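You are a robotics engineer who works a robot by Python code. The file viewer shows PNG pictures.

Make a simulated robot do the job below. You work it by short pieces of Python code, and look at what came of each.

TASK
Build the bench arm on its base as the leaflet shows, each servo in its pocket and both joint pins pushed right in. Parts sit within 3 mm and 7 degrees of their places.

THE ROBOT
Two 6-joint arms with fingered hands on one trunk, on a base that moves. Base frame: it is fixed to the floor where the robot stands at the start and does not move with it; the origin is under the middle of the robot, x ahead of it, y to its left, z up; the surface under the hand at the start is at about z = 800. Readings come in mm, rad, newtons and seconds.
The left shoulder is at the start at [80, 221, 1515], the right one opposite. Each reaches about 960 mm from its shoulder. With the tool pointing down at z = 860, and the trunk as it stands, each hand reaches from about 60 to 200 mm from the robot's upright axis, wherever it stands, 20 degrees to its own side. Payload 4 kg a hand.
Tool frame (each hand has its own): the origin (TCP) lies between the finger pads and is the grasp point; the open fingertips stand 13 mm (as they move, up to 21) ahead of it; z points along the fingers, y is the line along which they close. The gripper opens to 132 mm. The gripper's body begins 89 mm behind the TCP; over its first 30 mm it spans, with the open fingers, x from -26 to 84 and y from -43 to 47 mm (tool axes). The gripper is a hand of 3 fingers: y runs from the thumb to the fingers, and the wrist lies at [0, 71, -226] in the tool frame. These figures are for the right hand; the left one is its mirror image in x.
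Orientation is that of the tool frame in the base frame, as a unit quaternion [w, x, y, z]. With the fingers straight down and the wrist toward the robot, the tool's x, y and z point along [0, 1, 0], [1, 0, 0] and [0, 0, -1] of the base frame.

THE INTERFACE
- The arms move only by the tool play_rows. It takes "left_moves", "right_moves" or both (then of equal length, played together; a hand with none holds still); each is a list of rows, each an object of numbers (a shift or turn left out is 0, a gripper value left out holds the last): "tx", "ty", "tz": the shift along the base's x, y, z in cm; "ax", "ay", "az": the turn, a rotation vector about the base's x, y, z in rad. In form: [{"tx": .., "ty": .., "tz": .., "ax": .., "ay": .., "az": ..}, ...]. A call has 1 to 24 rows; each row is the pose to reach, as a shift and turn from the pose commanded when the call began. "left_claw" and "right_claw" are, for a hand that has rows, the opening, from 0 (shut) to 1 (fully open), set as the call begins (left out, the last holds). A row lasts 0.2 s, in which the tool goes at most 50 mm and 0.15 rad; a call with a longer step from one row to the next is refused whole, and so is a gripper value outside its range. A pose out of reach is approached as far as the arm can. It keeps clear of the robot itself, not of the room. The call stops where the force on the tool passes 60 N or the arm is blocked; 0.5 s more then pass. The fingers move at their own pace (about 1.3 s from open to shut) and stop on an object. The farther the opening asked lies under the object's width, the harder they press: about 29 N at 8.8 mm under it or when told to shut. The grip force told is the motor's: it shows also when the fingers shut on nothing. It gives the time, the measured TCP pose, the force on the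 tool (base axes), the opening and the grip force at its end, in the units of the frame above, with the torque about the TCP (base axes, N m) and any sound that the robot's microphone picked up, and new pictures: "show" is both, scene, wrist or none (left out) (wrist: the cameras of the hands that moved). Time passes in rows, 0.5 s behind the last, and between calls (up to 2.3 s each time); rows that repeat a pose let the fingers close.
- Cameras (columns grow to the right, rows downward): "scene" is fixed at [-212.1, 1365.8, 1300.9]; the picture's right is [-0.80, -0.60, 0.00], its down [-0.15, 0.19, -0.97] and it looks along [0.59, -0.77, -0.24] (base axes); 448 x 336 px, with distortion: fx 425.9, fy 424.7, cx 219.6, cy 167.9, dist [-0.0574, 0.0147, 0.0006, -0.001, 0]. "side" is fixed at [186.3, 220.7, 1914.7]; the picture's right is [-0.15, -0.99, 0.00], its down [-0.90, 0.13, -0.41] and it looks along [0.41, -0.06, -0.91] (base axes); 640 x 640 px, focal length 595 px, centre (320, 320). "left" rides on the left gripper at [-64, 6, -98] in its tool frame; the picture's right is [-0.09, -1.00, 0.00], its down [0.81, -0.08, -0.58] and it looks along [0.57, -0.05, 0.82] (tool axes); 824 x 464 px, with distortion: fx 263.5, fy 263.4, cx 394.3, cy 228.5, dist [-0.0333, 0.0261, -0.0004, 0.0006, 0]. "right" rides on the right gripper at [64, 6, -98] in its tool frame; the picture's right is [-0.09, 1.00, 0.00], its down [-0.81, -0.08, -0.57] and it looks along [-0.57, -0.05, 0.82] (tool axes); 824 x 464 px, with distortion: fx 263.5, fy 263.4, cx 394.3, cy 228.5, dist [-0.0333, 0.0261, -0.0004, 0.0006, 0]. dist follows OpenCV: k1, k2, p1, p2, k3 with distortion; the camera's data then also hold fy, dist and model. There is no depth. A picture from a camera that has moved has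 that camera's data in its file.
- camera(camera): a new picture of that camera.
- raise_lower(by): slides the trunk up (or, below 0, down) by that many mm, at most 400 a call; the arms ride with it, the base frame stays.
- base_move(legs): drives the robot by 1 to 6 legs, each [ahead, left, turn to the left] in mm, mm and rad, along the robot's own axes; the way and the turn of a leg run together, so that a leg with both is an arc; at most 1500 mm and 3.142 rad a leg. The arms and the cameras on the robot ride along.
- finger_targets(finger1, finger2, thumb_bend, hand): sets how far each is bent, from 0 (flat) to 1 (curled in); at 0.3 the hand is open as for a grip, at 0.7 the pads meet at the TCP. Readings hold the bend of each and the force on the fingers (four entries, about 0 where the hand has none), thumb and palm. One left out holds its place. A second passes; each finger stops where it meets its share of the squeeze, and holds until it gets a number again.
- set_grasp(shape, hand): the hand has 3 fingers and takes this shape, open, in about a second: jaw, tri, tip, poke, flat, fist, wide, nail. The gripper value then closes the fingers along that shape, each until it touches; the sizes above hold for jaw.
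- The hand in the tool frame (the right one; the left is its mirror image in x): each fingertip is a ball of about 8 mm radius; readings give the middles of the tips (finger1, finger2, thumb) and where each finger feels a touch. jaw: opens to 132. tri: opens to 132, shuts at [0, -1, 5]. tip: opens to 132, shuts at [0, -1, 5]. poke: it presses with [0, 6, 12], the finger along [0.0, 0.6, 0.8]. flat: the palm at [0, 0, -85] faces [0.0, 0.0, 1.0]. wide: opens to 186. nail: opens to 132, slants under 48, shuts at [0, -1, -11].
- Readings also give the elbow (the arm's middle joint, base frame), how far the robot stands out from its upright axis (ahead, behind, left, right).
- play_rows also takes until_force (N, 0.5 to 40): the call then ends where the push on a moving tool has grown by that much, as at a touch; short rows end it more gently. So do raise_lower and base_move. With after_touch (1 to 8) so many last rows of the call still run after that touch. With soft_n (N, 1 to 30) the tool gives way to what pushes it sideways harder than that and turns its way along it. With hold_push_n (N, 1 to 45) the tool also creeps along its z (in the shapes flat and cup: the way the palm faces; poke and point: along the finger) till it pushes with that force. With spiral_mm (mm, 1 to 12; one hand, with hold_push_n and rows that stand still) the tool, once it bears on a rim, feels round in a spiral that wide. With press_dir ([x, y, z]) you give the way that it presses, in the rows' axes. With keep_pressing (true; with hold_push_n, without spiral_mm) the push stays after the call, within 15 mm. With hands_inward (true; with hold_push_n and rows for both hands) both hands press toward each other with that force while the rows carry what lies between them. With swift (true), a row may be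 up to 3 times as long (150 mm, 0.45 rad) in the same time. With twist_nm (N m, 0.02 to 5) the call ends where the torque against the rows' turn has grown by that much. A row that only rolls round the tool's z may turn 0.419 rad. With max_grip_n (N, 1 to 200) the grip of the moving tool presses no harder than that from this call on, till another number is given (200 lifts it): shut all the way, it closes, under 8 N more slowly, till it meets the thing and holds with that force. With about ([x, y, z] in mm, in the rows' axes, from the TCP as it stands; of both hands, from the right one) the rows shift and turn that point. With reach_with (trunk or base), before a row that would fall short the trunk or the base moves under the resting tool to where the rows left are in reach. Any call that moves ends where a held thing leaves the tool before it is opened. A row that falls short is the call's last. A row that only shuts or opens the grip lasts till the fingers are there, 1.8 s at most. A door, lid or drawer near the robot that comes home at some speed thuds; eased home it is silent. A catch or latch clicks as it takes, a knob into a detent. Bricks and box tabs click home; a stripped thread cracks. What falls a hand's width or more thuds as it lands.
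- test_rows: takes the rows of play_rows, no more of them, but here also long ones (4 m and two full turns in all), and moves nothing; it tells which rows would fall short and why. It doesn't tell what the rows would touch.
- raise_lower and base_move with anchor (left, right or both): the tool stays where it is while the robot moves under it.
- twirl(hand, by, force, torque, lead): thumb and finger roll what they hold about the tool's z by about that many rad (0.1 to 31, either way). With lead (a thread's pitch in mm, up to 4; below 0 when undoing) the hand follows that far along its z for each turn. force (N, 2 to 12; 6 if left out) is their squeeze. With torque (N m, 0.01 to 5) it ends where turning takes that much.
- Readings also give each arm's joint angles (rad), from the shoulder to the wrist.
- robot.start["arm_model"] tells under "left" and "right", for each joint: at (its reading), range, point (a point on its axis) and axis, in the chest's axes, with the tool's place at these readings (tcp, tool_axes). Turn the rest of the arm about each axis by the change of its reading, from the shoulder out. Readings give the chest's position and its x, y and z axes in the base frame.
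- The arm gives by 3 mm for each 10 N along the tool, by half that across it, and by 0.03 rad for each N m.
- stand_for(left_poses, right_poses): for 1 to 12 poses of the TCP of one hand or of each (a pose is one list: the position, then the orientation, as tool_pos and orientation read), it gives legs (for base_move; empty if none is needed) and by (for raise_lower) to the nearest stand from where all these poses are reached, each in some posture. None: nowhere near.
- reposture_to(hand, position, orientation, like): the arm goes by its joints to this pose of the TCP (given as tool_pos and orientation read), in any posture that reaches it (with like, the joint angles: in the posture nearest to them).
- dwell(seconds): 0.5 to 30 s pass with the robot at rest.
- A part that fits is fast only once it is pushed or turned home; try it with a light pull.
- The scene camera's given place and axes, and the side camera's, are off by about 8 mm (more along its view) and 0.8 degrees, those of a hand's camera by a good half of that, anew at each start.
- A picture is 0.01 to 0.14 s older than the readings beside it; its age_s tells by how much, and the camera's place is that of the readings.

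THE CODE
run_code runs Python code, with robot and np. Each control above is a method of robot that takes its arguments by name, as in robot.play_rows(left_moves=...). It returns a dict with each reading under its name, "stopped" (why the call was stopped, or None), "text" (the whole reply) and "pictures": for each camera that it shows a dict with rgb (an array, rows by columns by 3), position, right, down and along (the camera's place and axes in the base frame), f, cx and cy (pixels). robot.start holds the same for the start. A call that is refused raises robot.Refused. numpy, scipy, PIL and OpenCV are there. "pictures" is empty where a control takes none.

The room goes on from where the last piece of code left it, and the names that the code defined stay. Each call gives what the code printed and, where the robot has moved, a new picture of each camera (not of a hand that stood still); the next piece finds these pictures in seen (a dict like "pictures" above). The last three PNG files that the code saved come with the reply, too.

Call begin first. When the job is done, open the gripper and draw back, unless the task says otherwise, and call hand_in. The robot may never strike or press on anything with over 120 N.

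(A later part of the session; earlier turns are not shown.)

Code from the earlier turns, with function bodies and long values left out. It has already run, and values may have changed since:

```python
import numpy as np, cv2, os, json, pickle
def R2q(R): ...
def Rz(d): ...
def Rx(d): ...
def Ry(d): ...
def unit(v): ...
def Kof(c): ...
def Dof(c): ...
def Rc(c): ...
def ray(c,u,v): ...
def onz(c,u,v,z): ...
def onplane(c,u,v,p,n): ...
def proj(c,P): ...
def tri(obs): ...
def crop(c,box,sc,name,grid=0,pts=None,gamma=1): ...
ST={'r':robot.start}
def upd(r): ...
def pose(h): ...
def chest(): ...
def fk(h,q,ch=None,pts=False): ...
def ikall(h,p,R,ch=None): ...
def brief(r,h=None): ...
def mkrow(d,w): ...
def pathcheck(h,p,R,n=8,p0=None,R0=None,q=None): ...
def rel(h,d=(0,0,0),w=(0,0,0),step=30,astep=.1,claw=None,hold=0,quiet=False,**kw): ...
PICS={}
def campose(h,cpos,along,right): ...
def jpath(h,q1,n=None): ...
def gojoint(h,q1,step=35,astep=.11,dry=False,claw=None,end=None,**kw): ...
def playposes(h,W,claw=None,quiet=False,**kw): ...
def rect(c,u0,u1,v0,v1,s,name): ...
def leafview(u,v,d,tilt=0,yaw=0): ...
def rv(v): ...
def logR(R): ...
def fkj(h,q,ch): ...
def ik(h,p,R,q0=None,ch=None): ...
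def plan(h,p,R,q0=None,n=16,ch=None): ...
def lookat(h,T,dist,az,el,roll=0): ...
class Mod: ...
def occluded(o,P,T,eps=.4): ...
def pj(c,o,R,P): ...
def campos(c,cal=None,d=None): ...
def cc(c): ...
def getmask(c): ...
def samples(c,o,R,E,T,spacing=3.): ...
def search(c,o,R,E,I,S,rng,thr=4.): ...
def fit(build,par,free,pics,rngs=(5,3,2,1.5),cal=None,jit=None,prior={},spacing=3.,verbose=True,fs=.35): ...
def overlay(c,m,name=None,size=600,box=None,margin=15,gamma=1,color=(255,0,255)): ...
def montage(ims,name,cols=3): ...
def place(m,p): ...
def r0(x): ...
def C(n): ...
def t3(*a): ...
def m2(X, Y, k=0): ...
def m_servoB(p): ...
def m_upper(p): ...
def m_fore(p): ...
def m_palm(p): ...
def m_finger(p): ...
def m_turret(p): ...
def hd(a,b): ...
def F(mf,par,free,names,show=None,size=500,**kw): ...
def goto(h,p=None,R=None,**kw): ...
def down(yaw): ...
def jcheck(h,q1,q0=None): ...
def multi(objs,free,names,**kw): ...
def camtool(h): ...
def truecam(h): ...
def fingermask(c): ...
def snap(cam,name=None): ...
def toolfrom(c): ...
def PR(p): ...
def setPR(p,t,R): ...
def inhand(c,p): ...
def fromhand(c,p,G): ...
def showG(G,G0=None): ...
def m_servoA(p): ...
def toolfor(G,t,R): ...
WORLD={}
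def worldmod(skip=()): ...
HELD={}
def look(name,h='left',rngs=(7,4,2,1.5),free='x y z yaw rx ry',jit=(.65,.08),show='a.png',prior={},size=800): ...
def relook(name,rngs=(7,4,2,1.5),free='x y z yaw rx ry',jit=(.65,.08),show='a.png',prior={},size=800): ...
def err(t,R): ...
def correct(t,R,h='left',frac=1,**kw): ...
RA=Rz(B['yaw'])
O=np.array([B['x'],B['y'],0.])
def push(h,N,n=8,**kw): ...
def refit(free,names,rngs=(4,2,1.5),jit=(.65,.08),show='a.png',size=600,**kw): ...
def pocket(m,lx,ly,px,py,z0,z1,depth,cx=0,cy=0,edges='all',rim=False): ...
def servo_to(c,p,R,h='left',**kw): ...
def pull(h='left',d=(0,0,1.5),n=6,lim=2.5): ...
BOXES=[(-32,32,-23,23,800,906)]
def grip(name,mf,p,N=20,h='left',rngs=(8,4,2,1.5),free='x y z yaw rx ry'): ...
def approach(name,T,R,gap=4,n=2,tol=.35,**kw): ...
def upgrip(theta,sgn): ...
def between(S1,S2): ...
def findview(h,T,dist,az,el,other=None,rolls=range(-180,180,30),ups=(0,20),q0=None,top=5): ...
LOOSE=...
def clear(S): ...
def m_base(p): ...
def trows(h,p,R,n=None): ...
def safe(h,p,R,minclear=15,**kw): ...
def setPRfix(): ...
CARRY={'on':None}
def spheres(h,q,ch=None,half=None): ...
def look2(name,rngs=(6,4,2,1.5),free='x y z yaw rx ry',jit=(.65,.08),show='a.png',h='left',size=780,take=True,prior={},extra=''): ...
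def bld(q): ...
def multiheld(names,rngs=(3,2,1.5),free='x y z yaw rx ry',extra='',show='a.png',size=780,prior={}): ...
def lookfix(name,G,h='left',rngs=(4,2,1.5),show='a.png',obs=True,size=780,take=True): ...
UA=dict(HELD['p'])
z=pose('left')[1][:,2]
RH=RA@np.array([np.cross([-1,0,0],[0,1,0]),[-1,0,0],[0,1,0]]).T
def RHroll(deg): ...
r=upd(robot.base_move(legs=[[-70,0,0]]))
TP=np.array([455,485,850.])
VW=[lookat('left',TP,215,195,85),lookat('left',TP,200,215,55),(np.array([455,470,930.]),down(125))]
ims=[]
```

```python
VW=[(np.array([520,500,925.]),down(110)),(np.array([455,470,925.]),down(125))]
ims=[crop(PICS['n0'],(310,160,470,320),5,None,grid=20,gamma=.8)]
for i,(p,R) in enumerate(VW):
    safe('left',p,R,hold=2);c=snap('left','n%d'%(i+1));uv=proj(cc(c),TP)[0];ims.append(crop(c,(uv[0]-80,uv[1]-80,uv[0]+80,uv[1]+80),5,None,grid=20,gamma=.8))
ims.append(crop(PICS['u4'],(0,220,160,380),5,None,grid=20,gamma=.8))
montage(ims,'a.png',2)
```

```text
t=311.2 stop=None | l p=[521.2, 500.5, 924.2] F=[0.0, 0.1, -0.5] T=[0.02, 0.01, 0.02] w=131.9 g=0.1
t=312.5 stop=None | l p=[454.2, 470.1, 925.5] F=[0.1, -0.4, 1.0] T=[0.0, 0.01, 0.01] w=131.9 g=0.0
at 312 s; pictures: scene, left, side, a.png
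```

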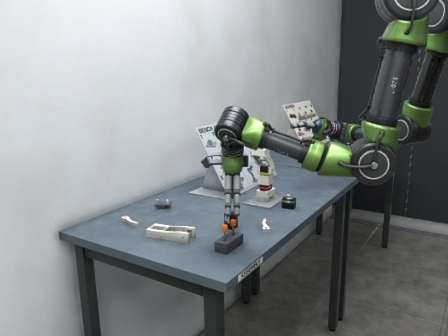

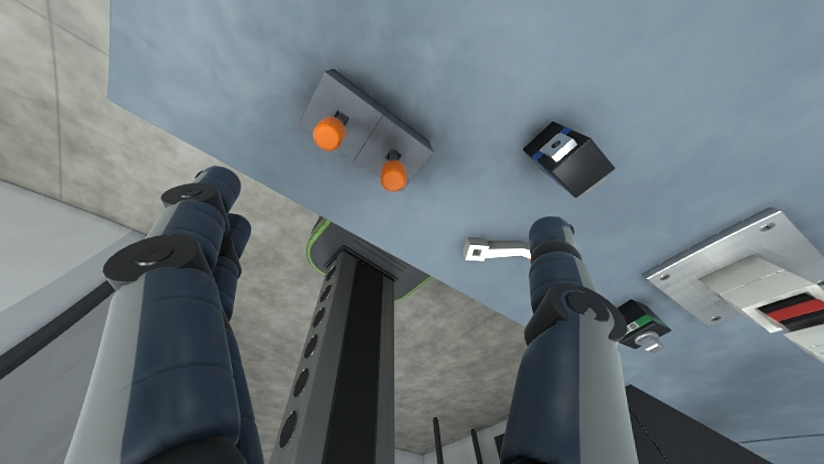

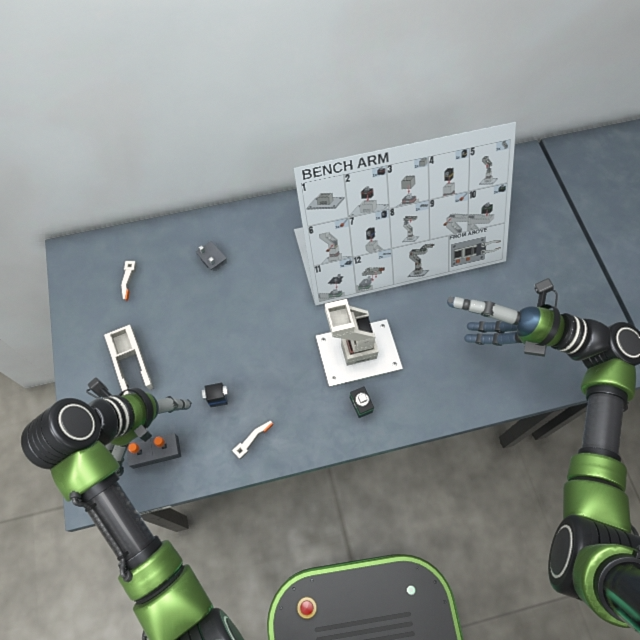

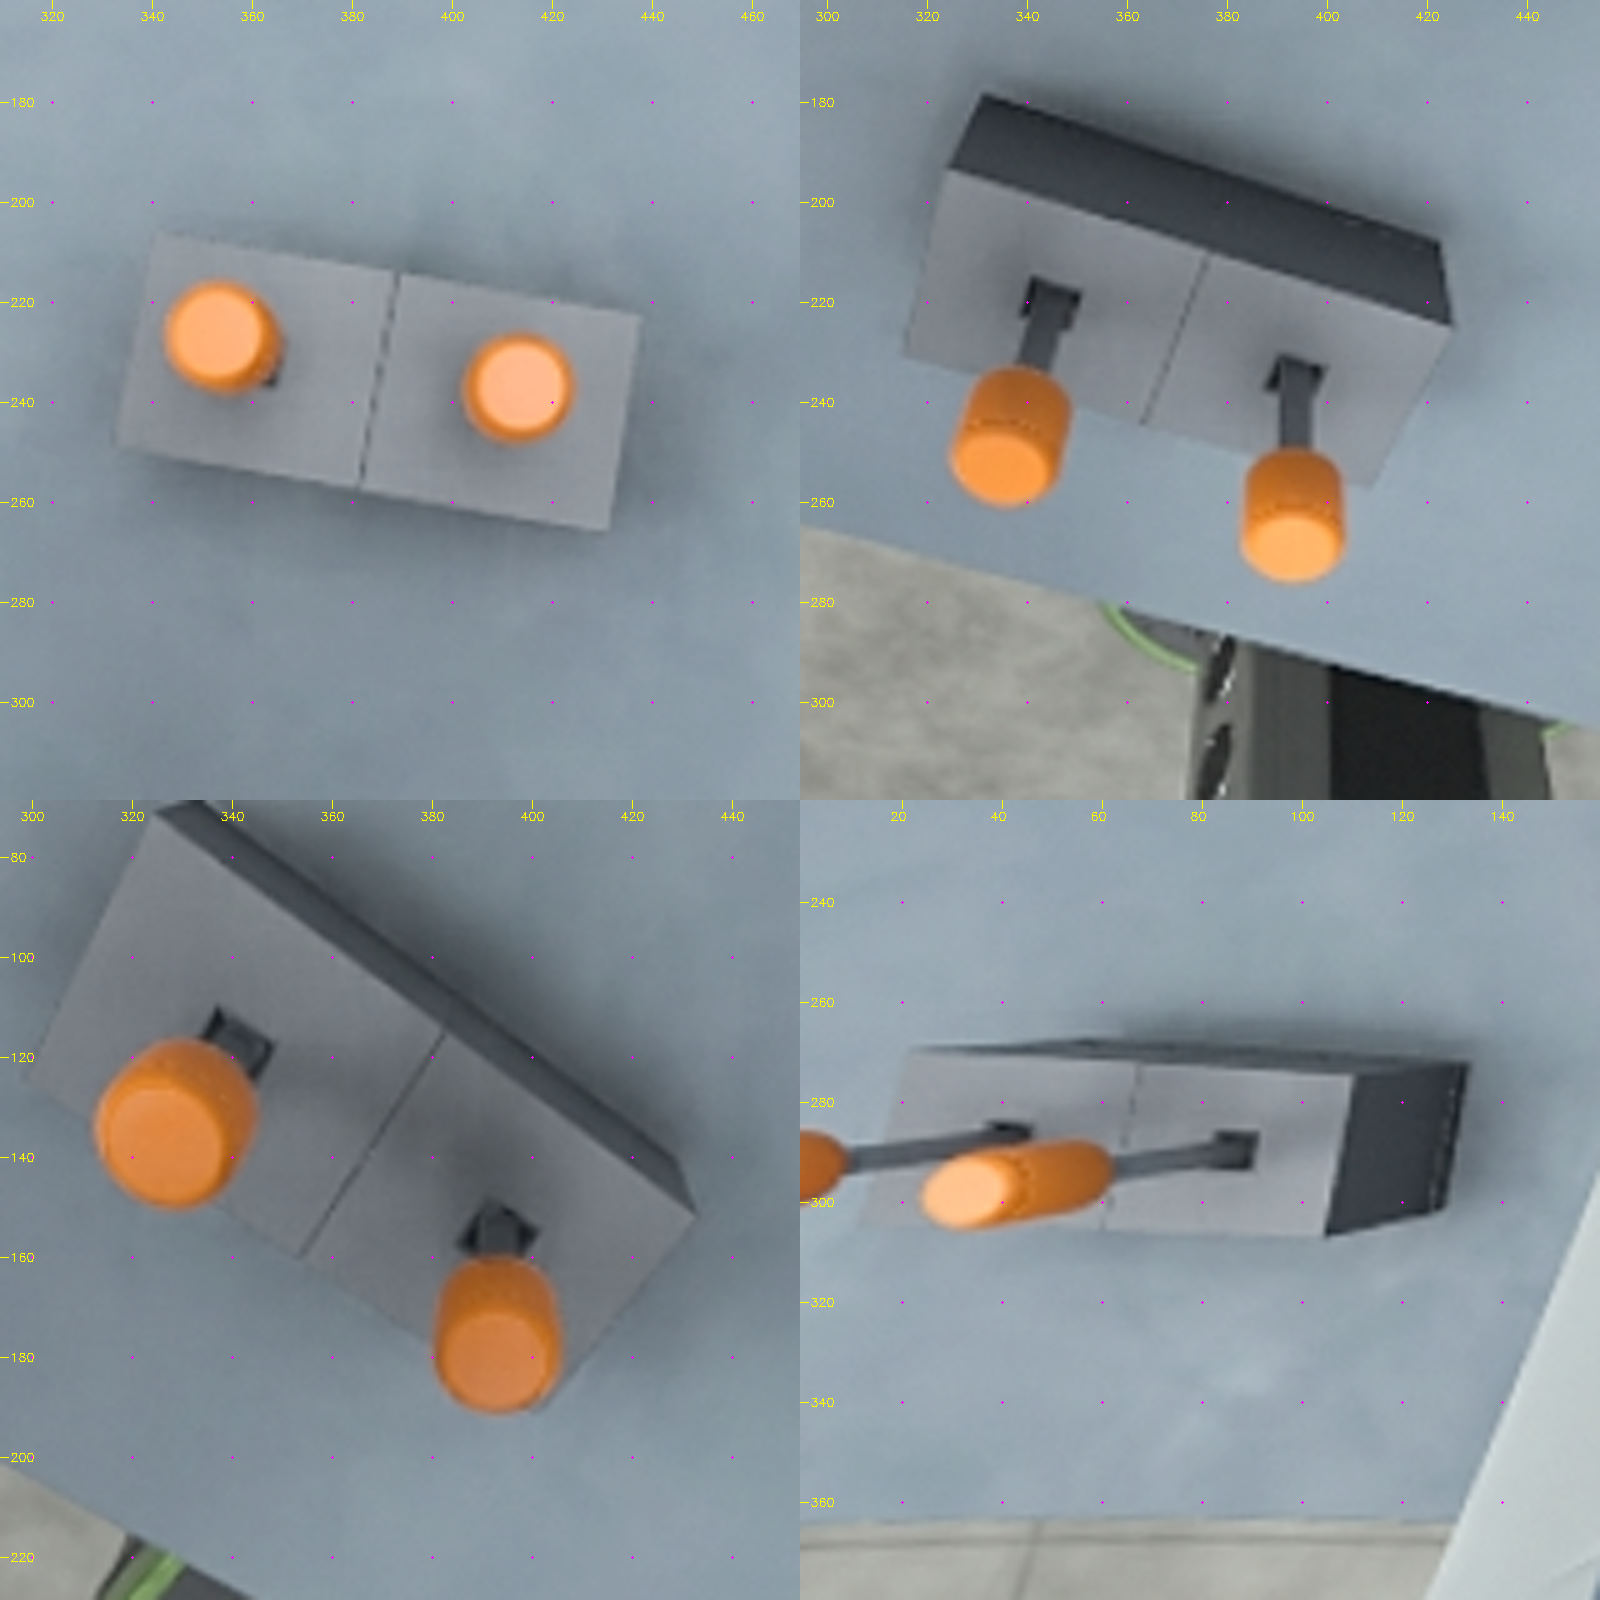

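```python
src=open('h6.py').read()
fsrc=src[src.index('def fit('):src.index('def montage(')]
fsrc=fsrc.replace("p,cams=un(x);E,T=build(p).arr();O=[]","p,cams=un(x);MM=build(p);E0,T=MM.arr();O=[]")
fsrc=fsrc.replace("I,S=samples(c,o,R,E,T,spacing)","E=withcyl(MM,E0,o);I,S=samples(c,o,R,E,T,spacing)")
fsrc=fsrc.replace("p,cams=un(x);E=np.array(build(p).E,float);r=[]","p,cams=un(x);MM=build(p);E0=np.array(MM.E,float).reshape(-1,2,3);r=[]")
fsrc=fsrc.replace("I,S,q,n,w=ob;","E=withcyl(MM,E0,o);I,S,q,n,w=ob;")
fsrc=fsrc.replace("o,R=campos(c);E,T=m.arr();I,S","o,R=campos(c);E,T=m.arr();E=withcyl(m,E,o);I,S")
extra=r'''
def withcyl(M,E,o):
    cy=getattr(M,'cyl',None)
    if not cy: return E
    L=[]
    for a,b,r in cy:
        u=unit(b-a); v=o-a; v=v-u*(v@u); D=np.linalg.norm(v); v=v/D; w=np.cross(u,v); ca=min(r/D,.99); sa=np.sqrt(1-ca*ca)
        for s in(1,-1): n=v*ca+w*sa*s; L.append((a+n*r,b+n*r))
    return np.concatenate([E,np.array(L)])
def place(m,p):
    t,R=PR(p); M=Mod().add(m,t,R); M.cyl=[(R@np.array(a,float)+t,R@np.array(b,float)+t,r) for a,b,r in getattr(m,'cyl',[])]
    return M
def merge(L):
    M=Mod();M.cyl=[]
    for m in L: M.E+=m.E;M.T+=m.T;M.cyl+=getattr(m,'cyl',[])
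    return M
def worldmod(skip=()): return merge([place(mf(p),p) for n,(mf,p) in WORLD.items() if n not in skip])
def multi(objs,free,names,**kw):
    par={n+'.'+k:v for n,(mf,p) in objs.items() for k,v in p.items()}; cache={}
    def build(P):
        L=[]
        for n,(mf,p) in objs.items():
            q={k:P[n+'.'+k] for k in p}; key=(n,tuple(q.values()))
            if key not in cache:
                if len(cache)>400: cache.clear()
                cache[key]=place(mf(q),q)
            L.append(cache[key])
        return merge(L)
    P=fit(build,par,[n+'.'+k for n,f in free.items() for k in f.split()],[PICS[n] for n in names],**kw)
    for n,(mf,p) in objs.items(): p.update({k:P[n+'.'+k] for k in p})
    return build(P)
def m_pin(p):
    # origin under the head, +z toward the head's top, shaft along -z
    m=Mod();rh,rs=p['rh'],p['rs'];pol=lambda r:[(r*np.cos(a),r*np.sin(a)) for a in np.arange(16)*np.pi/8]
    m.prism(pol(rh-.25),0,p['H'],edges='');m.prism(pol(rs-.2),-p['L'],0,edges='')
    m.circle((0,0,p['H']-p['ch']),rh,n=16);m.circle((0,0,p['ch']),rh,n=16)
    m.cyl=[((0,0,p['ch']),(0,0,p['H']-p['ch']),rh),((0,0,-p['L']+2),(0,0,0),rs)]
    if p.get('tip'): m.circle((0,0,-p['L']+.3),rs-.3,n=8)
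    return m
def m_box(p): return Mod().cbox(p['lx'],p['ly'],0,p['h'])
'''
open('h11.py','w').write(extra+fsrc);exec(extra+fsrc)
a1=t3('n0',413.5,236.5,'n1',393.3,269,'n2',393.3,180.5);a2=t3('n0',352.5,226,'n1',335,253.5,'n2',325.5,136)
hs=[t3('n0',340.5,206,'n1',324,193.5,'n2',324.5,71.5),t3('n0',438,222.5,'n1',425,225,'n2',433,152),t3('n0',333,248.5,'n1',315,230.5,'n2',298,124)]
ct=(hs[1]+hs[2])/2
HO=dict(x=ct[0],y=ct[1],z=801,yaw=hd(hs[0],hs[1]),lx=np.linalg.norm(hs[0]-hs[1]),ly=np.linalg.norm(hs[0]-hs[2]),h=ct[2]-801)
P1=dict(x=a1[0],y=a1[1],z=a1[2]-16,yaw=0,rx=0,ry=0,rh=7.5,rs=2.5,H=16,ch=.7,L=54);P2=dict(P1,x=a2[0],y=a2[1],z=a2[2]-16)
WORLD.update(HO=(m_box,HO),P1=(m_pin,P1),P2=(m_pin,P2))
refit(dict(HO='x y yaw lx ly h',P1='x y z rx ry rh rs H',P2='x y z rx ry rh rs H'),['n0','n1','n2'],rngs=(3,2,1.5),size=550)
```

```text
[453.95 468.43 874.75] 0.6
[450.02 513.64 875.09] 1.5
[467.39 536.94 830.76] 0.7
[475.24 447.98 830.69] 0.4
[428.52 533.54 831.07] 1.0
HO.x=452.47(0.24) HO.y=491.06(0.24) HO.yaw=-85.06(0.11) HO.lx=89.33(0.28) HO.ly=39.40(0.19) HO.h=29.94(0.29) P1.x=454.68(0.36) P1.y=468.66(0.27) P1.z=859.79(0.56) P1.rx=0.35(0.76) P1.ry=-1.77(1.27) P1.rh=7.80(0.09) P1.rs=2.87(0.23) P1.H=16.51(0.75) P2.x=451.14(0.39) P2.y=513.38(0.24) P2.z=860.06(0.62) P2.rx=0.15(0.43) P2.ry=-2.82(1.58) P2.rh=7.70(0.09) P2.rs=2.91(0.19) P2.H=16.20(0.80)
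  n,med|e|: [(370, 0.2), (567, 0.23), (681, 0.31)]
at 312 s; pictures: a.png
```

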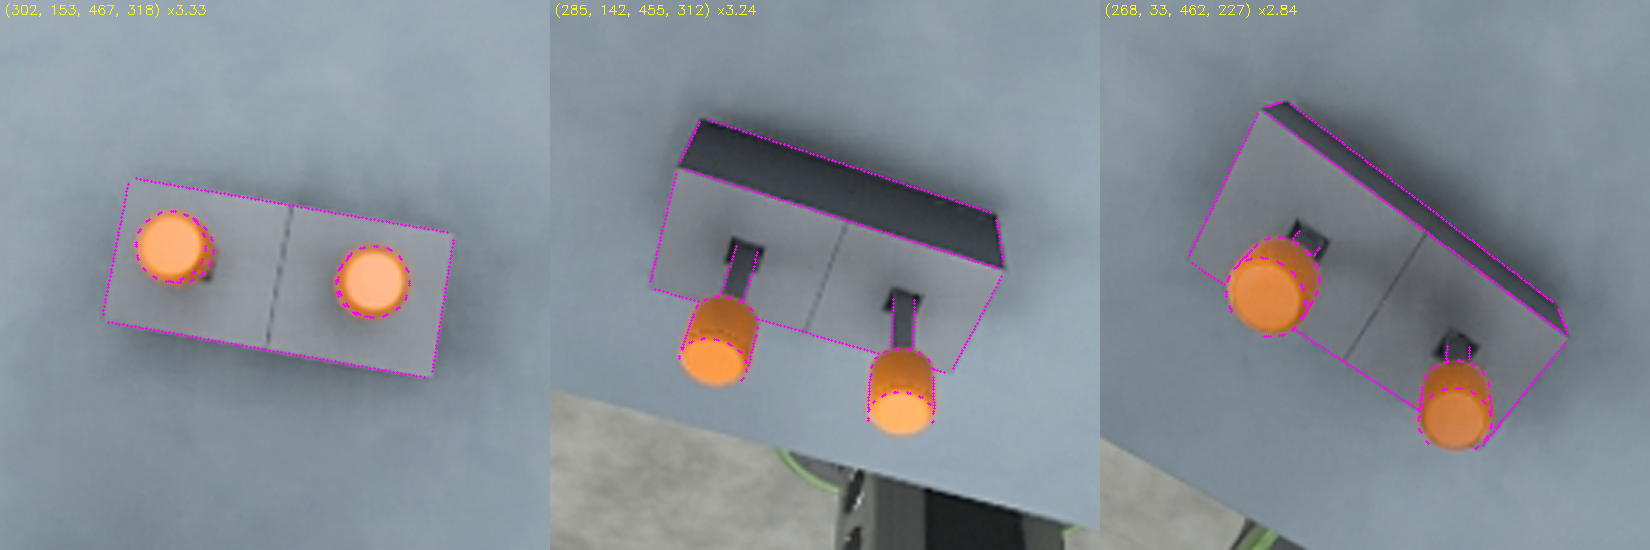

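```python
def m_pin(p):
    m=Mod();rh,rs=p['rh'],p['rs'];pol=lambda r:[(r*np.cos(a),r*np.sin(a)) for a in np.arange(16)*np.pi/8]
    m.prism(pol(rh-.25),p['ch']+.05,p['H']-p['ch']-.05,edges='');m.prism(pol(rs-.2),-p['L']+1,0,edges='')
    m.circle((0,0,p['H']-p['ch']),rh,n=16);m.circle((0,0,p['ch']),rh,n=16)
    m.cyl=[((0,0,p['ch']),(0,0,p['H']-p['ch']),rh),((0,0,-p['L']+2),(0,0,0),rs)]
    if p.get('tip'): m.circle((0,0,-p['L']+.6),rs-.4,n=8)
    return m
WORLD.update(P1=(m_pin,P1),P2=(m_pin,P2))
refit(dict(P1='x y z rx ry rh rs H',P2='x y z rx ry rh rs H'),['n0','n1','n2'],rngs=(2,1.5),show=None,prior={'P1.rx':(0,1),'P1.ry':(0,1),'P2.rx':(0,1),'P2.ry':(0,1)})
LOOSE['PIN']=(452,491,45,877)
RG=down(135);hc=PR(P2)[0]+PR(P2)[1]@[0,0,9.5];pG=hc-RG@[0,2.5,5];print(pG)
safe('left',pG+[0,0,28],RG,claw=26/132,hold=6,minclear=5)
c=snap('left','n3');refit(dict(P2='x y'),['n3'],rngs=(4,2,1.5),prior={'P2.x':.3,'P2.y':.3},size=800);print(toolfrom(c)[0]-pG,c['tips'])
```

```text
P1.x=454.46(0.20) P1.y=468.53(0.17) P1.z=859.76(0.51) P1.rx=-0.10(0.54) P1.ry=-0.14(0.75) P1.rh=7.86(0.09) P1.rs=2.87(0.22) P1.H=14.64(0.62) P2.x=450.70(0.20) P2.y=513.41(0.14) P2.z=860.00(0.55) P2.rx=0.01(0.41) P2.ry=-0.13(0.82) P2.rh=7.82(0.08) P2.rs=2.93(0.21) P2.H=14.48(0.68)
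  n,med|e|: [(368, 0.19), (566, 0.24), (672, 0.29)]
[452.44 511.64 874.5 ]
t=314.7 stop=None | l p=[451.8, 510.5, 903.2] F=[-0.6, -0.1, 0.7] T=[0.0, 0.02, 0.02] w=25.5 g=0.1
P2.x=450.69(0.15) P2.y=513.42(0.17)
  n,med|e|: [(616, 0.31)]
[-1.82 -1.38 29.09] [[-12.3, 18.4, 4.3], [11.9, 19.0, 3.9], [0.0, -17.7, 3.3]]
at 315 s; pictures: scene, left, side, a.png
```

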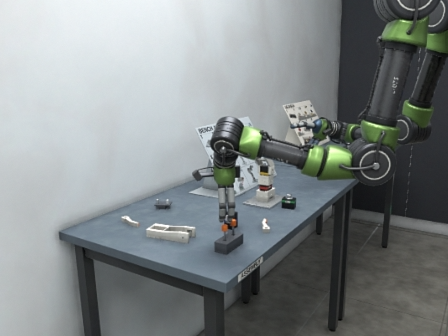

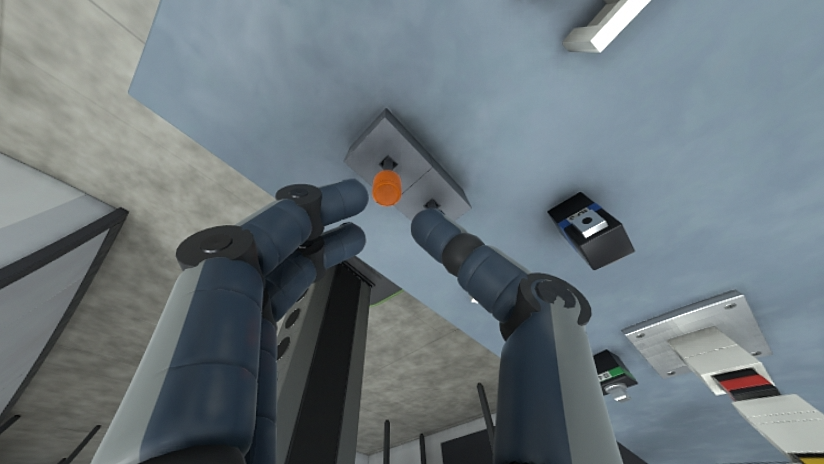

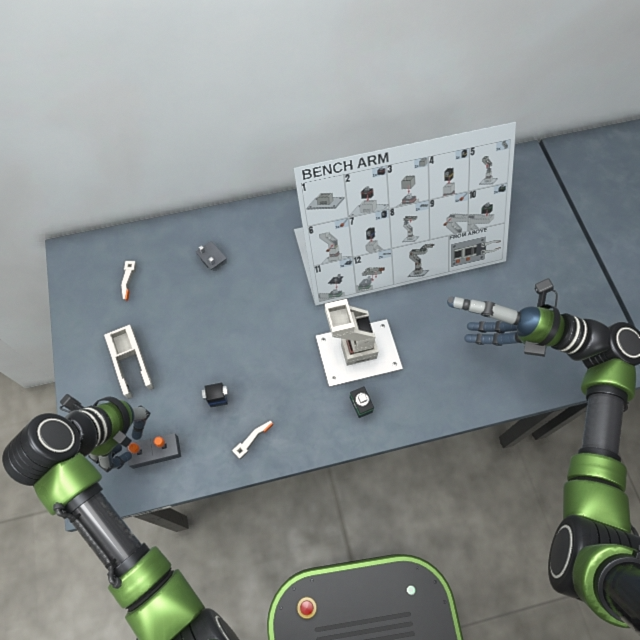

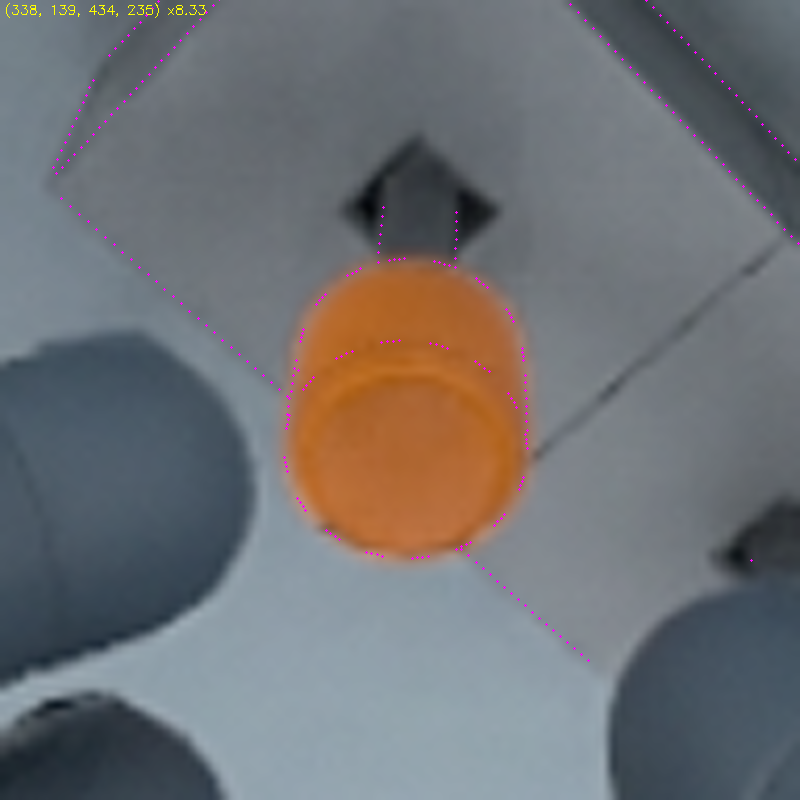

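```python
pG[2]=873.2
servo_to(PICS['n3'],pG+[0,0,16],RG,hold=1,quiet=True)
c=snap('left','n4');refit(dict(P2='x y'),['n4'],rngs=(4,2,1.5),prior={'P2.x':.3,'P2.y':.3},show=None);print(toolfrom(c)[0]-pG)
servo_to(c,pG,RG,step=3,until_force=3)
WORLD.pop('P2')
grip('n5',m_pin,P2,N=18,free='x y z rx ry',rngs=(5,3,1.5))
r=rel('left',(0,0,45),step=3,until_force=5)
r=rel('left',(0,0,40),step=10,hold=2)
look('n6',free='x y z rx ry',rngs=(5,3,1.5),show='b.png',jit=(.65,.08));
```

```text
P2.x=450.78(0.14) P2.y=513.51(0.16)
  n,med|e|: [(604, 0.28)]
[-0.57  0.06 15.83]
t=317.6 stop=None | l p=[454.8, 512.5, 872.3] F=[-0.1, -0.8, -0.7] T=[0.01, 0.0, 0.01] w=25.9 g=0.0
t=319.7 stop=None | l p=[454.7, 512.7, 872.4] F=[-0.4, -0.1, 0.6] T=[0.01, 0.05, 0.0] w=5.2 g=12.8
[[-12.0, 2.2, 3.0], [12.6, 13.5, 6.5], [-0.2, -10.8, 3.2]] [3.0, 10.4, 0.1, 0.1, 9.3, 0.0]
x=448.50(11.29) y=511.05(11.01) z=855.51(18.29) rx=3.00(10.46) ry=-7.02(14.01)
  n,med|e|: [(566, 0.27)]
in hand t [ 4.7   2.59 16.24] change [ 2.32 -0.66  3.85] rot [ 2.84 -7.   -0.26]
  d [-0.89 -0.5  -0.66  0.06  0.08 -0.02] tool [453.78 512.46 871.71] read [454.7 512.7 872.4]
t=323.2 stop=None | l p=[454.1, 511.0, 915.9] F=[-0.2, -0.1, 0.1] T=[0.03, 0.0, 0.0] w=5.9 g=18.3
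t=324.5 stop=None | l p=[452.6, 513.6, 957.4] F=[-0.4, -0.4, -0.2] T=[0.01, 0.0, -0.01] w=5.8 g=17.8
x=447.60(9.07) y=511.80(9.40) z=941.96(18.63) rx=-1.50(11.84) ry=-3.97(13.89)
  n,med|e|: [(746, 0.28)]
in hand t [ 4.64  2.6  15.48] change [-0.06  0.01 -0.76] rot [0.96 5.44 0.48]
  d [-0.6   0.33 -0.03  0.05  0.09  0.  ] tool [452.81 513.15 957.42] read [452.6 513.6 957.4]
at 325 s; pictures: scene, left, side, a.png, b.png
```

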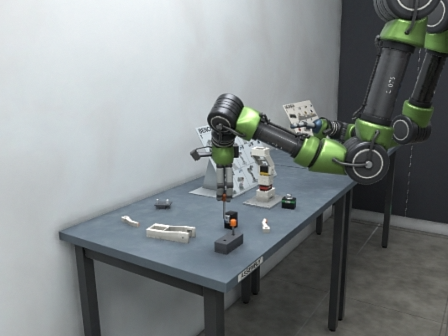

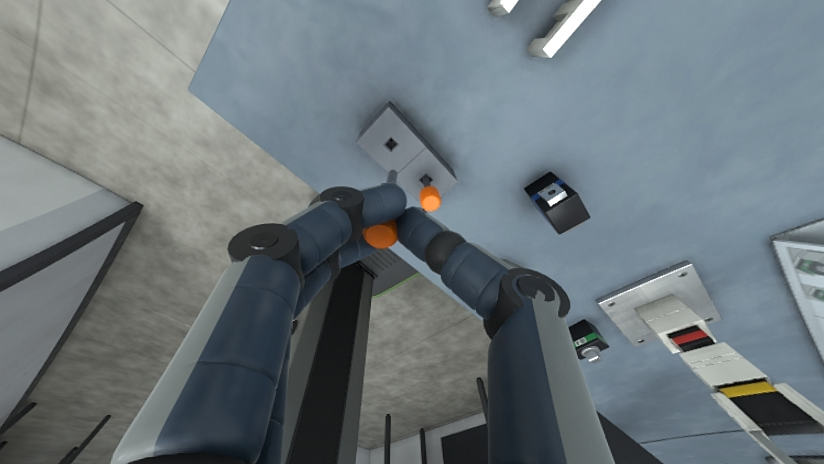

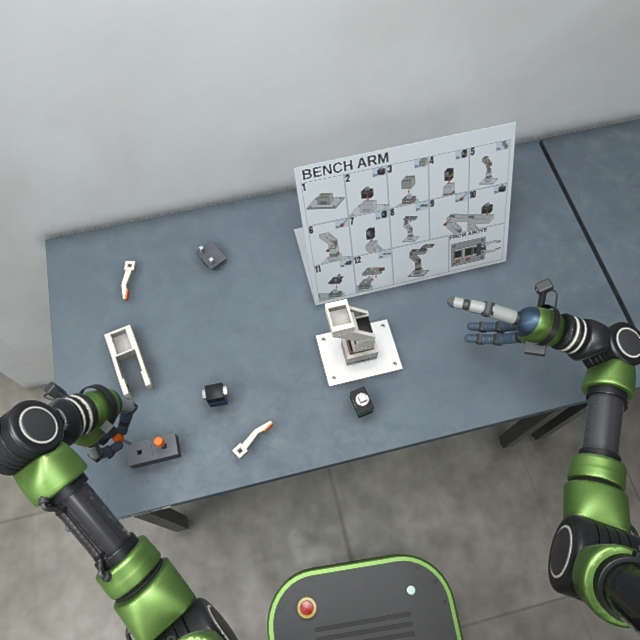

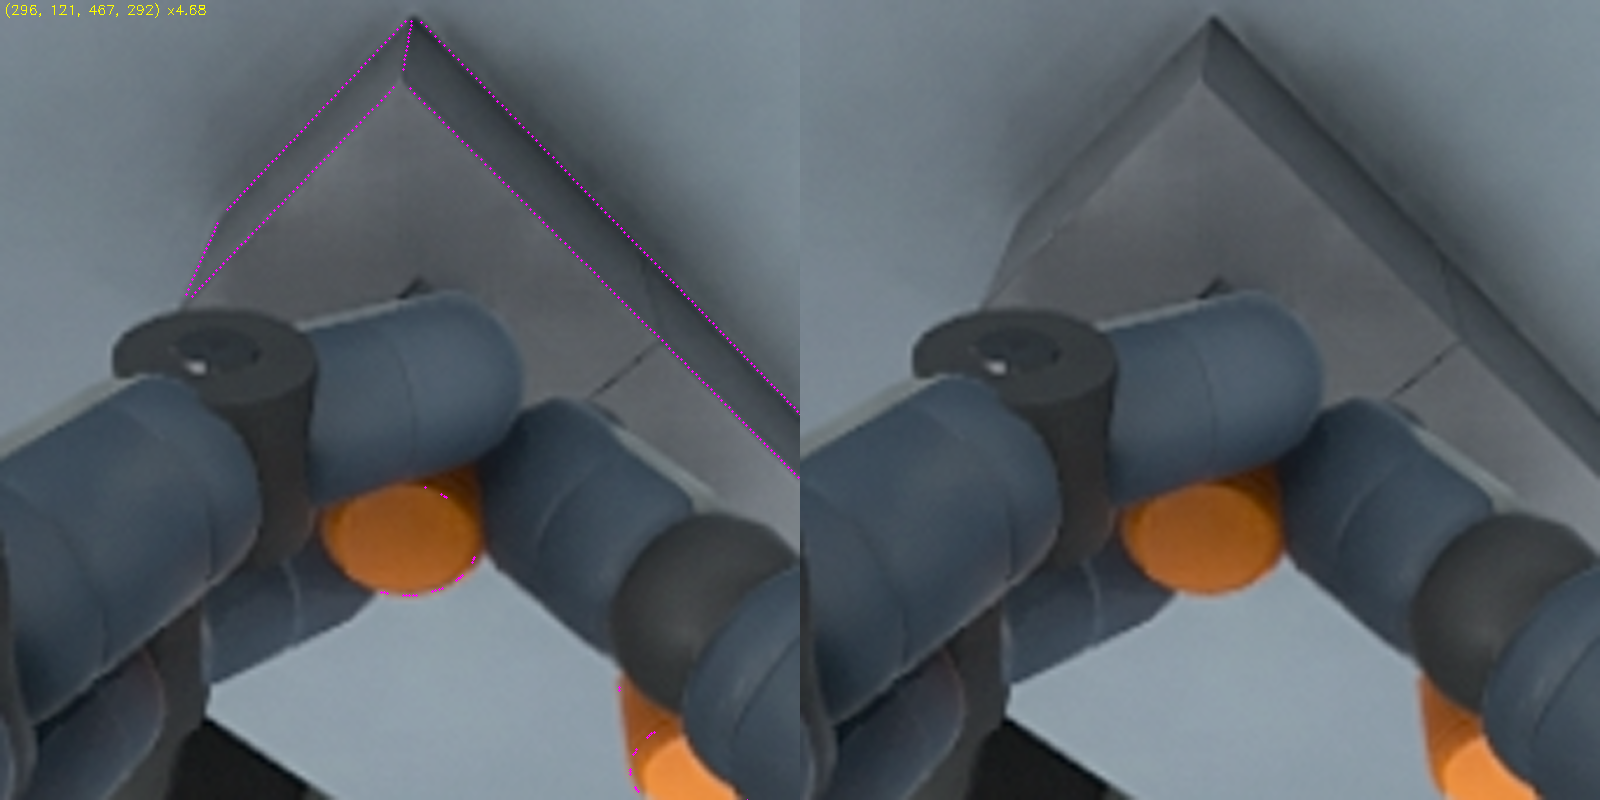

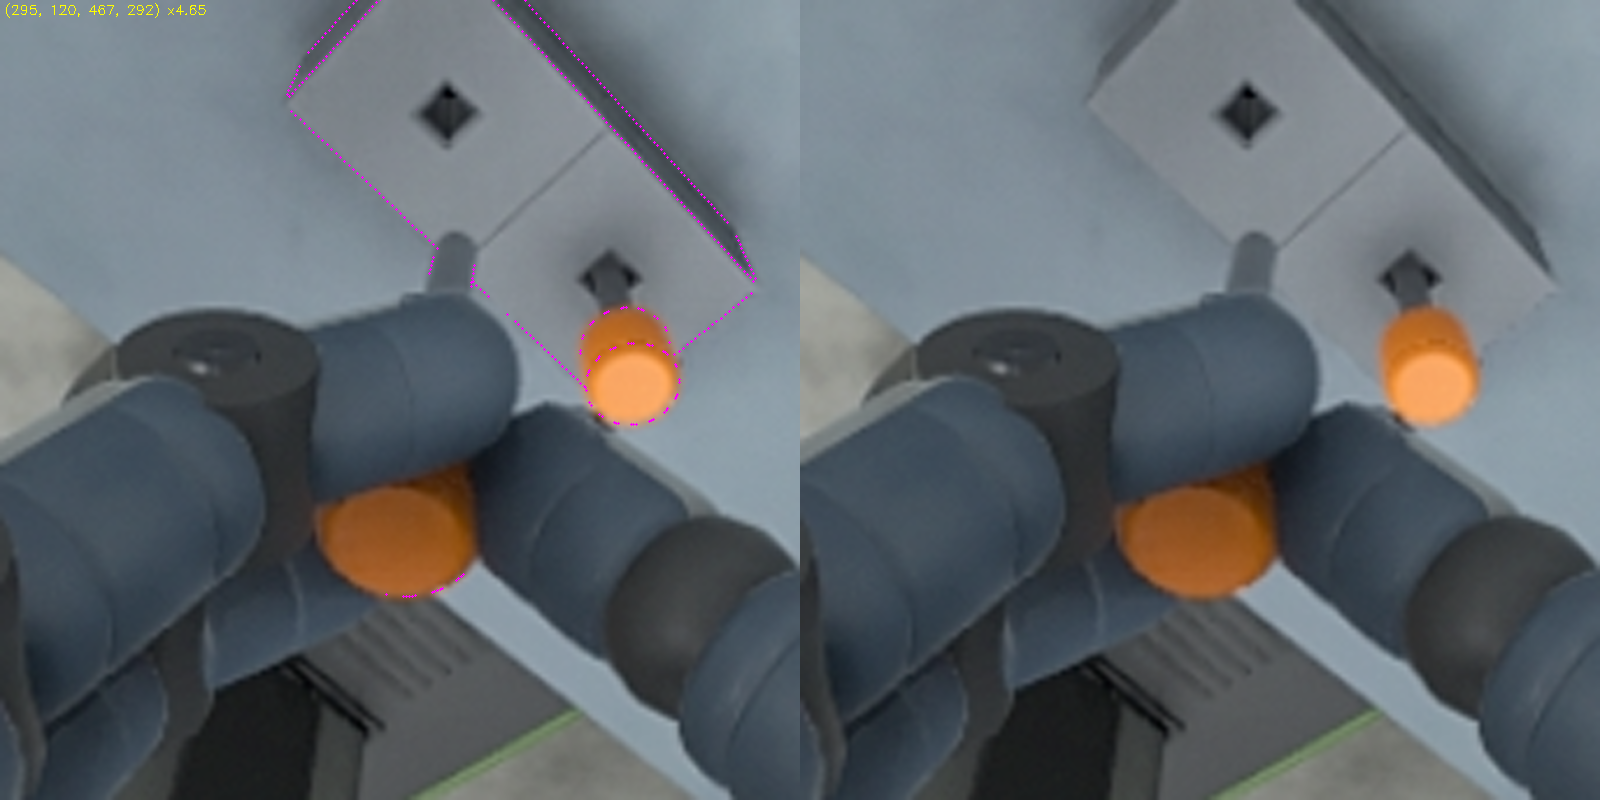

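```python
r=ST['r'];print(r['left_fingertips'],r['left_finger forces'],[ (k,r[k]) for k in r if 'touch' in k])
c=PICS['n6'];crop(c,(365,155,425,260),9,'a.png',grid=10,gamma=.7)
o,Rt=truecam('left')
def toolray(c,u,v):
    p=cv2.undistortPoints(np.array([[[u,v]]],float),Kof(c),Dof(c))[0,0];o,Rt=truecam(c['cam']);return o,unit(Rt@[p[0],p[1],1])
def toolat(c,u,v,z): o,d=toolray(c,u,v);return o+d*(z-o[2])/d[2]
for z in(64,67,70): print(z,toolat(c,392.5,173.5,z))
print('head top',[toolat(c,380,237,z) for z in(-3,-1,1)])
tp,tR=toolfrom(c);hole=np.array([HO['x'],HO['y'],831])+Rz(HO['yaw'])@[-22.5,0,0];print(hole,onz(cc(c),391,144,831),'hole in tool',tR.T@(hole-tp))
tp5,tR5=toolfrom(PICS['n5']);print('at pick',tR5.T@(hole-tp5))
```

```text
[[-12.1, 2.2, 3.3], [11.8, 13.2, 4.8], [-0.3, -9.5, 2.3]] [4.2, 17.2, 0.0, 0.0, 15.7, 0.0] [('left_touch', [[-6.5, 4.2, 3.0], [8.3, 9.7, 4.3], [1.0, -4.6, 3.3]])]
64 [ 1.02 -1.18 64.  ]
67 [ 2.3  -1.27 67.  ]
70 [ 3.57 -1.36 70.  ]
head top [array([ 2.77,  3.73, -3.  ]), array([ 4.27,  3.73, -1.  ]), array([5.77, 3.72, 1.  ])]
[450.54 513.48 831.  ] [450.86 513.27 831.  ] hole in tool [  1.31   0.9  126.43]
at pick [ 1.47  2.67 40.74]
at 325 s; pictures: a.png
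```

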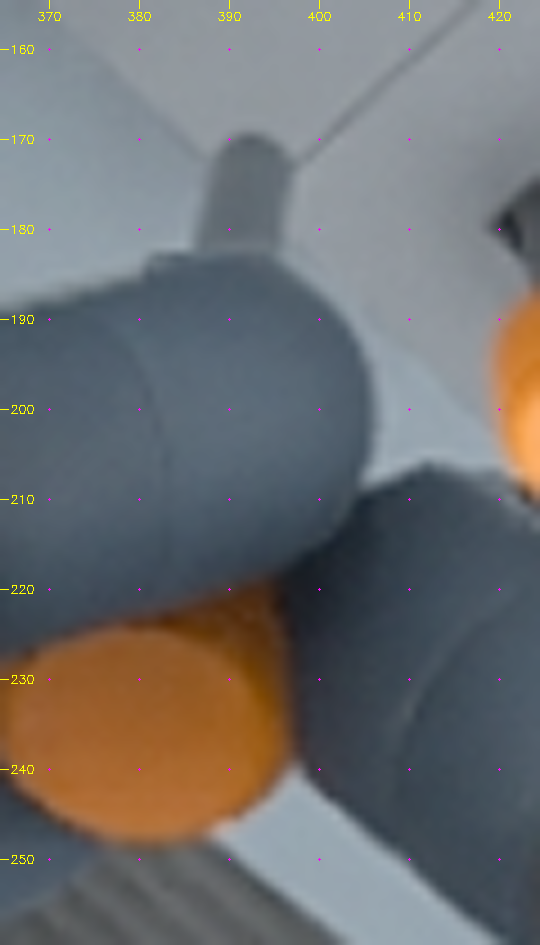

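```python
ax=unit(np.array([2.3,3.7,3])-np.array([2.3,-1.3,67]));xa=unit(np.cross([0,1,0],ax));Gp=(np.array([2.3,3.7,3])-ax*10,np.array([xa,np.cross(ax,xa),ax]).T)
HELD.update(G=Gp);HELD['p'].update(tip=1,L=55,H=14.5)
def pinpose(G,roll,hole,gap):
    """tool pose with the pin along +Y and its tip 'gap' in front of the point hole"""
    R=RHroll(roll);a=R@G[1][:,2];t=-RA[:,1];w=np.cross(a,t);R=rv(unit(w)*np.arcsin(np.linalg.norm(w)))@R
    org=np.array(hole)+t*(gap+HELD['p']['L']);return org-R@G[0],R
H1=PR(UA)[0]+PR(UA)[1]@[0,-26.5,0];print(H1)
CARRY['on']='left'
safe('left',[450,420,1010],RG)
p,R=pinpose(Gp,55,H1+[0,0,25],55)
q1,e,mg=ik('left',p,R,[-0.9,-0.1,0,1.6,-0.8,-0.9,1.5]);print(p,q1,e,mg)
cl=jcheck('left',q1);print(between(spheres('left',q1),spheres('right',ST['r']['right_joint angles'])))
if cl>25:
    gojoint('left',q1,end=(p,R),step=30,astep=.09);r=rel('left',hold=2);print(r['left_touch'],r['left_finger forces'])
    snap('left','n7')
```

```text
[561.43  78.75 924.38]
t=326.0 stop=None | l p=[451.1, 418.5, 1008.2] F=[0.5, -0.1, -0.3] T=[-0.01, -0.03, 0.0] w=6.3 g=17.8
[439.54  64.06 947.48] [-1.07 -0.16  0.    1.62 -1.   -0.82  1.96] 0.0008580898071970192 0.7943849884956775
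jpath min [439.53  64.06 917.53] max [ 497.79  415.92 1010.62] clear 12 BL
105.02098121637258
at 326 s; pictures: scene, left, side
```

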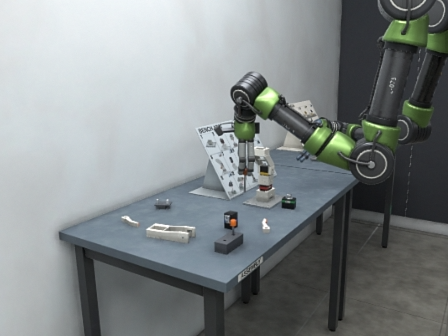

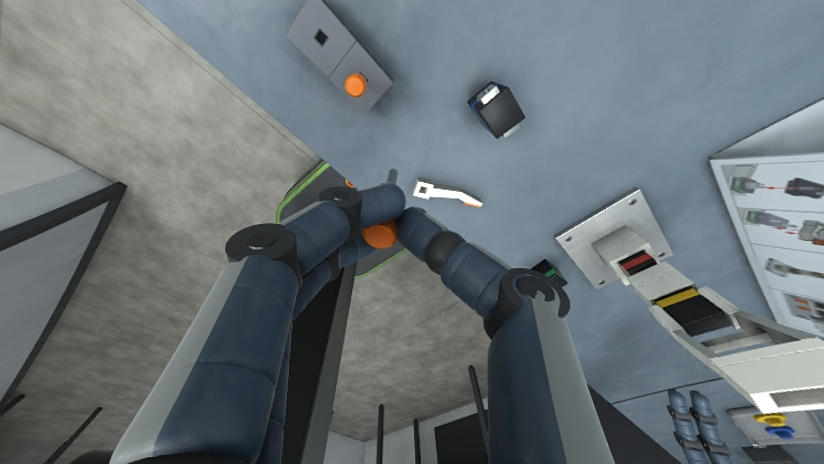

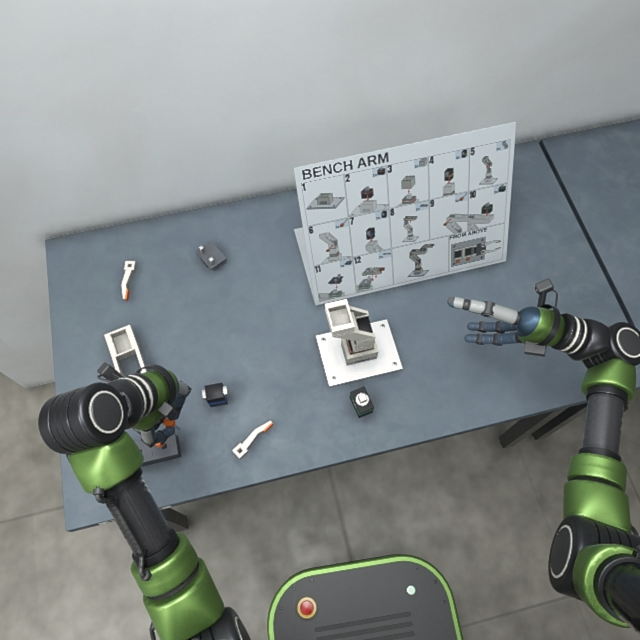

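```python
p2=p+[0,40,110]
q2,e,mg=ik('left',p2,R,q1);print(q2,e,mg)
cl=jcheck('left',q2)
if cl>30:
    gojoint('left',q2,end=(p2,R),step=30,astep=.09)
    safe('left',p,R,step=20,hold=2);r=ST['r'];print(r['left_touch'],r['left_finger forces'])
    c=snap('left','n7')
    TPIN=p+R@[2,0,40]
    SL=[spheres('left',r['left_joint angles'])]
    for az,el in((275,10),(285,55)):
        print(az,el);vv=findview('right',TPIN,175,az,el,SL,top=4)
```

```text
[-1.   -0.28  0.    2.04 -0.77 -0.97  1.6 ] 0.00036559711352406586 0.5295015069765192
jpath min [439.53 104.06 969.04] max [ 489.3   415.92 1057.49] clear 40 tower
t=332.0 stop=None | l p=[441.0, 105.4, 1059.1] F=[0.3, -0.4, 0.2] T=[0.01, 0.02, 0.05] w=5.9 g=17.8
t=333.7 stop=None | l p=[439.1, 63.2, 946.0] F=[-0.1, -0.2, -0.6] T=[0.01, 0.01, -0.01] w=5.9 g=17.6
[[-6.3, 3.7, 2.8], [7.5, 8.3, 4.4], [0.4, -3.1, 2.9]] [6.2, 17.0, 0.1, 0.1, 13.1, 0.1]
275 10
(120, 0, 0.76, 62, 40, array([ 0.29, -0.15,  0.  ,  1.61,  1.86, -1.25,  1.59]), array([485.48,  12.97, 956.32]))
(-120, 20, 0.36, 37, 62, array([ 0.18,  0.31,  0.  ,  1.38,  0.73, -1.65, -2.34]), array([515.56,  13.56, 979.97]))
(90, 0, 0.34, 56, 55, array([ 0.3 , -0.03,  0.  ,  1.26,  2.1 , -1.67,  1.02]), array([486.66,  13.27, 957.39]))
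(-150, 20, 0.29, 34, 49, array([ 0.22,  0.16,  0.  ,  1.61,  0.91, -1.43, -2.71]), array([501.13,  14.57, 992.79]))
285 55
(120, 0, 0.51, 44, 60, array([ 0.02, -0.13,  0.  ,  2.05,  1.06, -1.27,  1.78]), array([489.66,  36.54, 995.35]))
(120, 20, 0.41, 86, 59, array([ 0.09, -0.02,  0.  ,  2.  ,  1.2 , -1.6 ,  2.02]), array([ 452.92,   40.01, 1011.81]))
(90, 0, 0.37, 81, 60, array([ 0.16, -0.05,  0.  ,  1.85,  1.4 , -1.63,  1.24]), array([490.6 ,  37.72, 995.98]))
(150, 20, 0.41, 44, 34, array([-0.04, -0.  ,  0.  ,  2.09,  0.81, -1.41,  2.6 ]), array([ 462.48,   54.68, 1020.  ]))
at 334 s; pictures: scene, left, side
```

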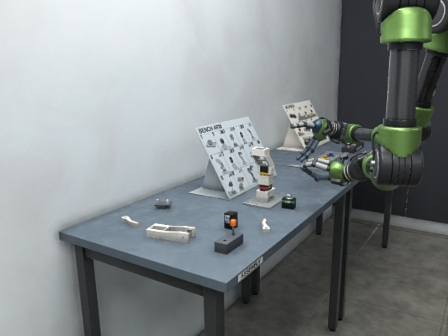

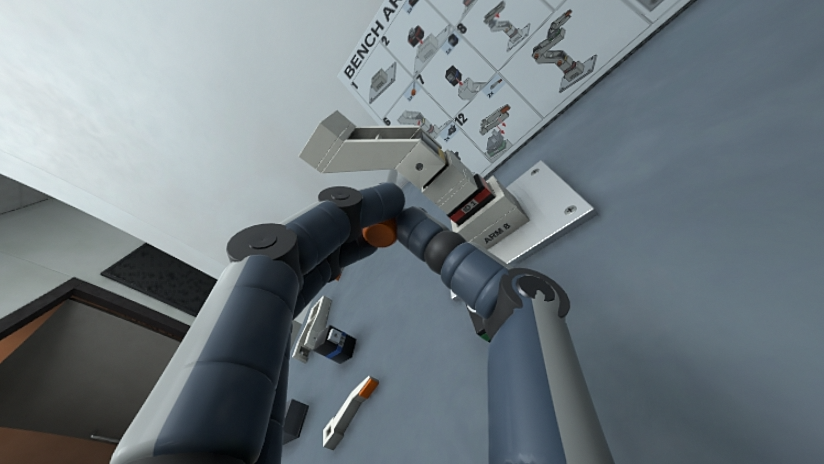

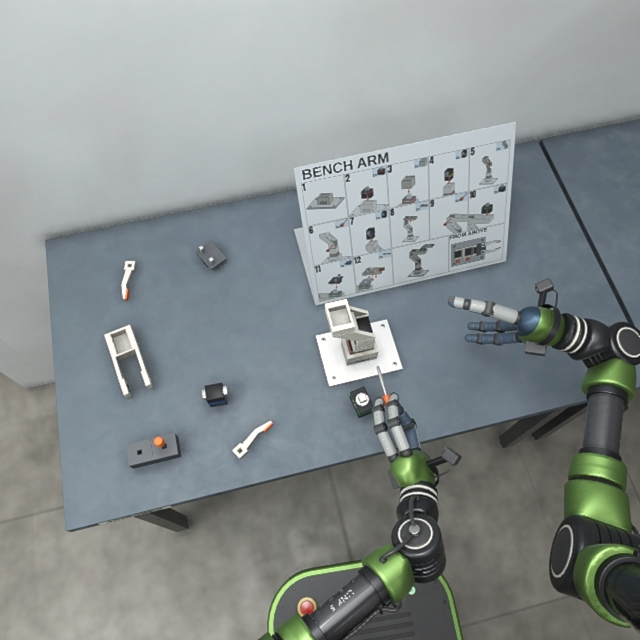

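```python
def rview(T,dist,az,el,roll,name=None,minb=20):
    p,R=lookat('right',T,dist,az,el,roll)
    q=np.array(ST['r']['right_joint angles']);p0,R0=pose('right');w=logR(R@R0.T);SL=spheres('left',ST['r']['left_joint angles']);b=1e9
    for i in range(1,9):
        q=ik('right',p0+(p-p0)*i/8,rv(w*i/8)@R0,q)[0];b=min(b,between(spheres('right',q),SL))
    print('gap to left',round(b))
    assert b>minb
    safe('right',p,R,hold=2,step=25)
    if name: return snap('right',name)
rview(TPIN+[10,0,0],185,280,10,115,'n7a');rview(TPIN+[10,0,0],185,285,55,115,'n7b')
c=PICS['n7'];HELD.update(c=c,p=fromhand(c,HELD['p'],Gp))
montage([overlay(PICS[n],place(m_pin(HELD['p']),HELD['p']),size=780,margin=30,gamma=.7) for n in('n7a','n7b')],'a.png')
```

```text
gap to left 58
t=335.7 stop=None | r p=[501.9, 4.0, 957.4] F=[0.4, -0.4, 0.7] T=[-0.01, 0.0, -0.01] w=131.8 g=0.0
gap to left 58
t=337.8 stop=None | r p=[504.2, 31.8, 1003.6] F=[0.7, 0.6, 0.0] T=[-0.02, -0.04, 0.0] w=131.8 g=0.1
at 338 s; pictures: scene, right, side, a.png
```

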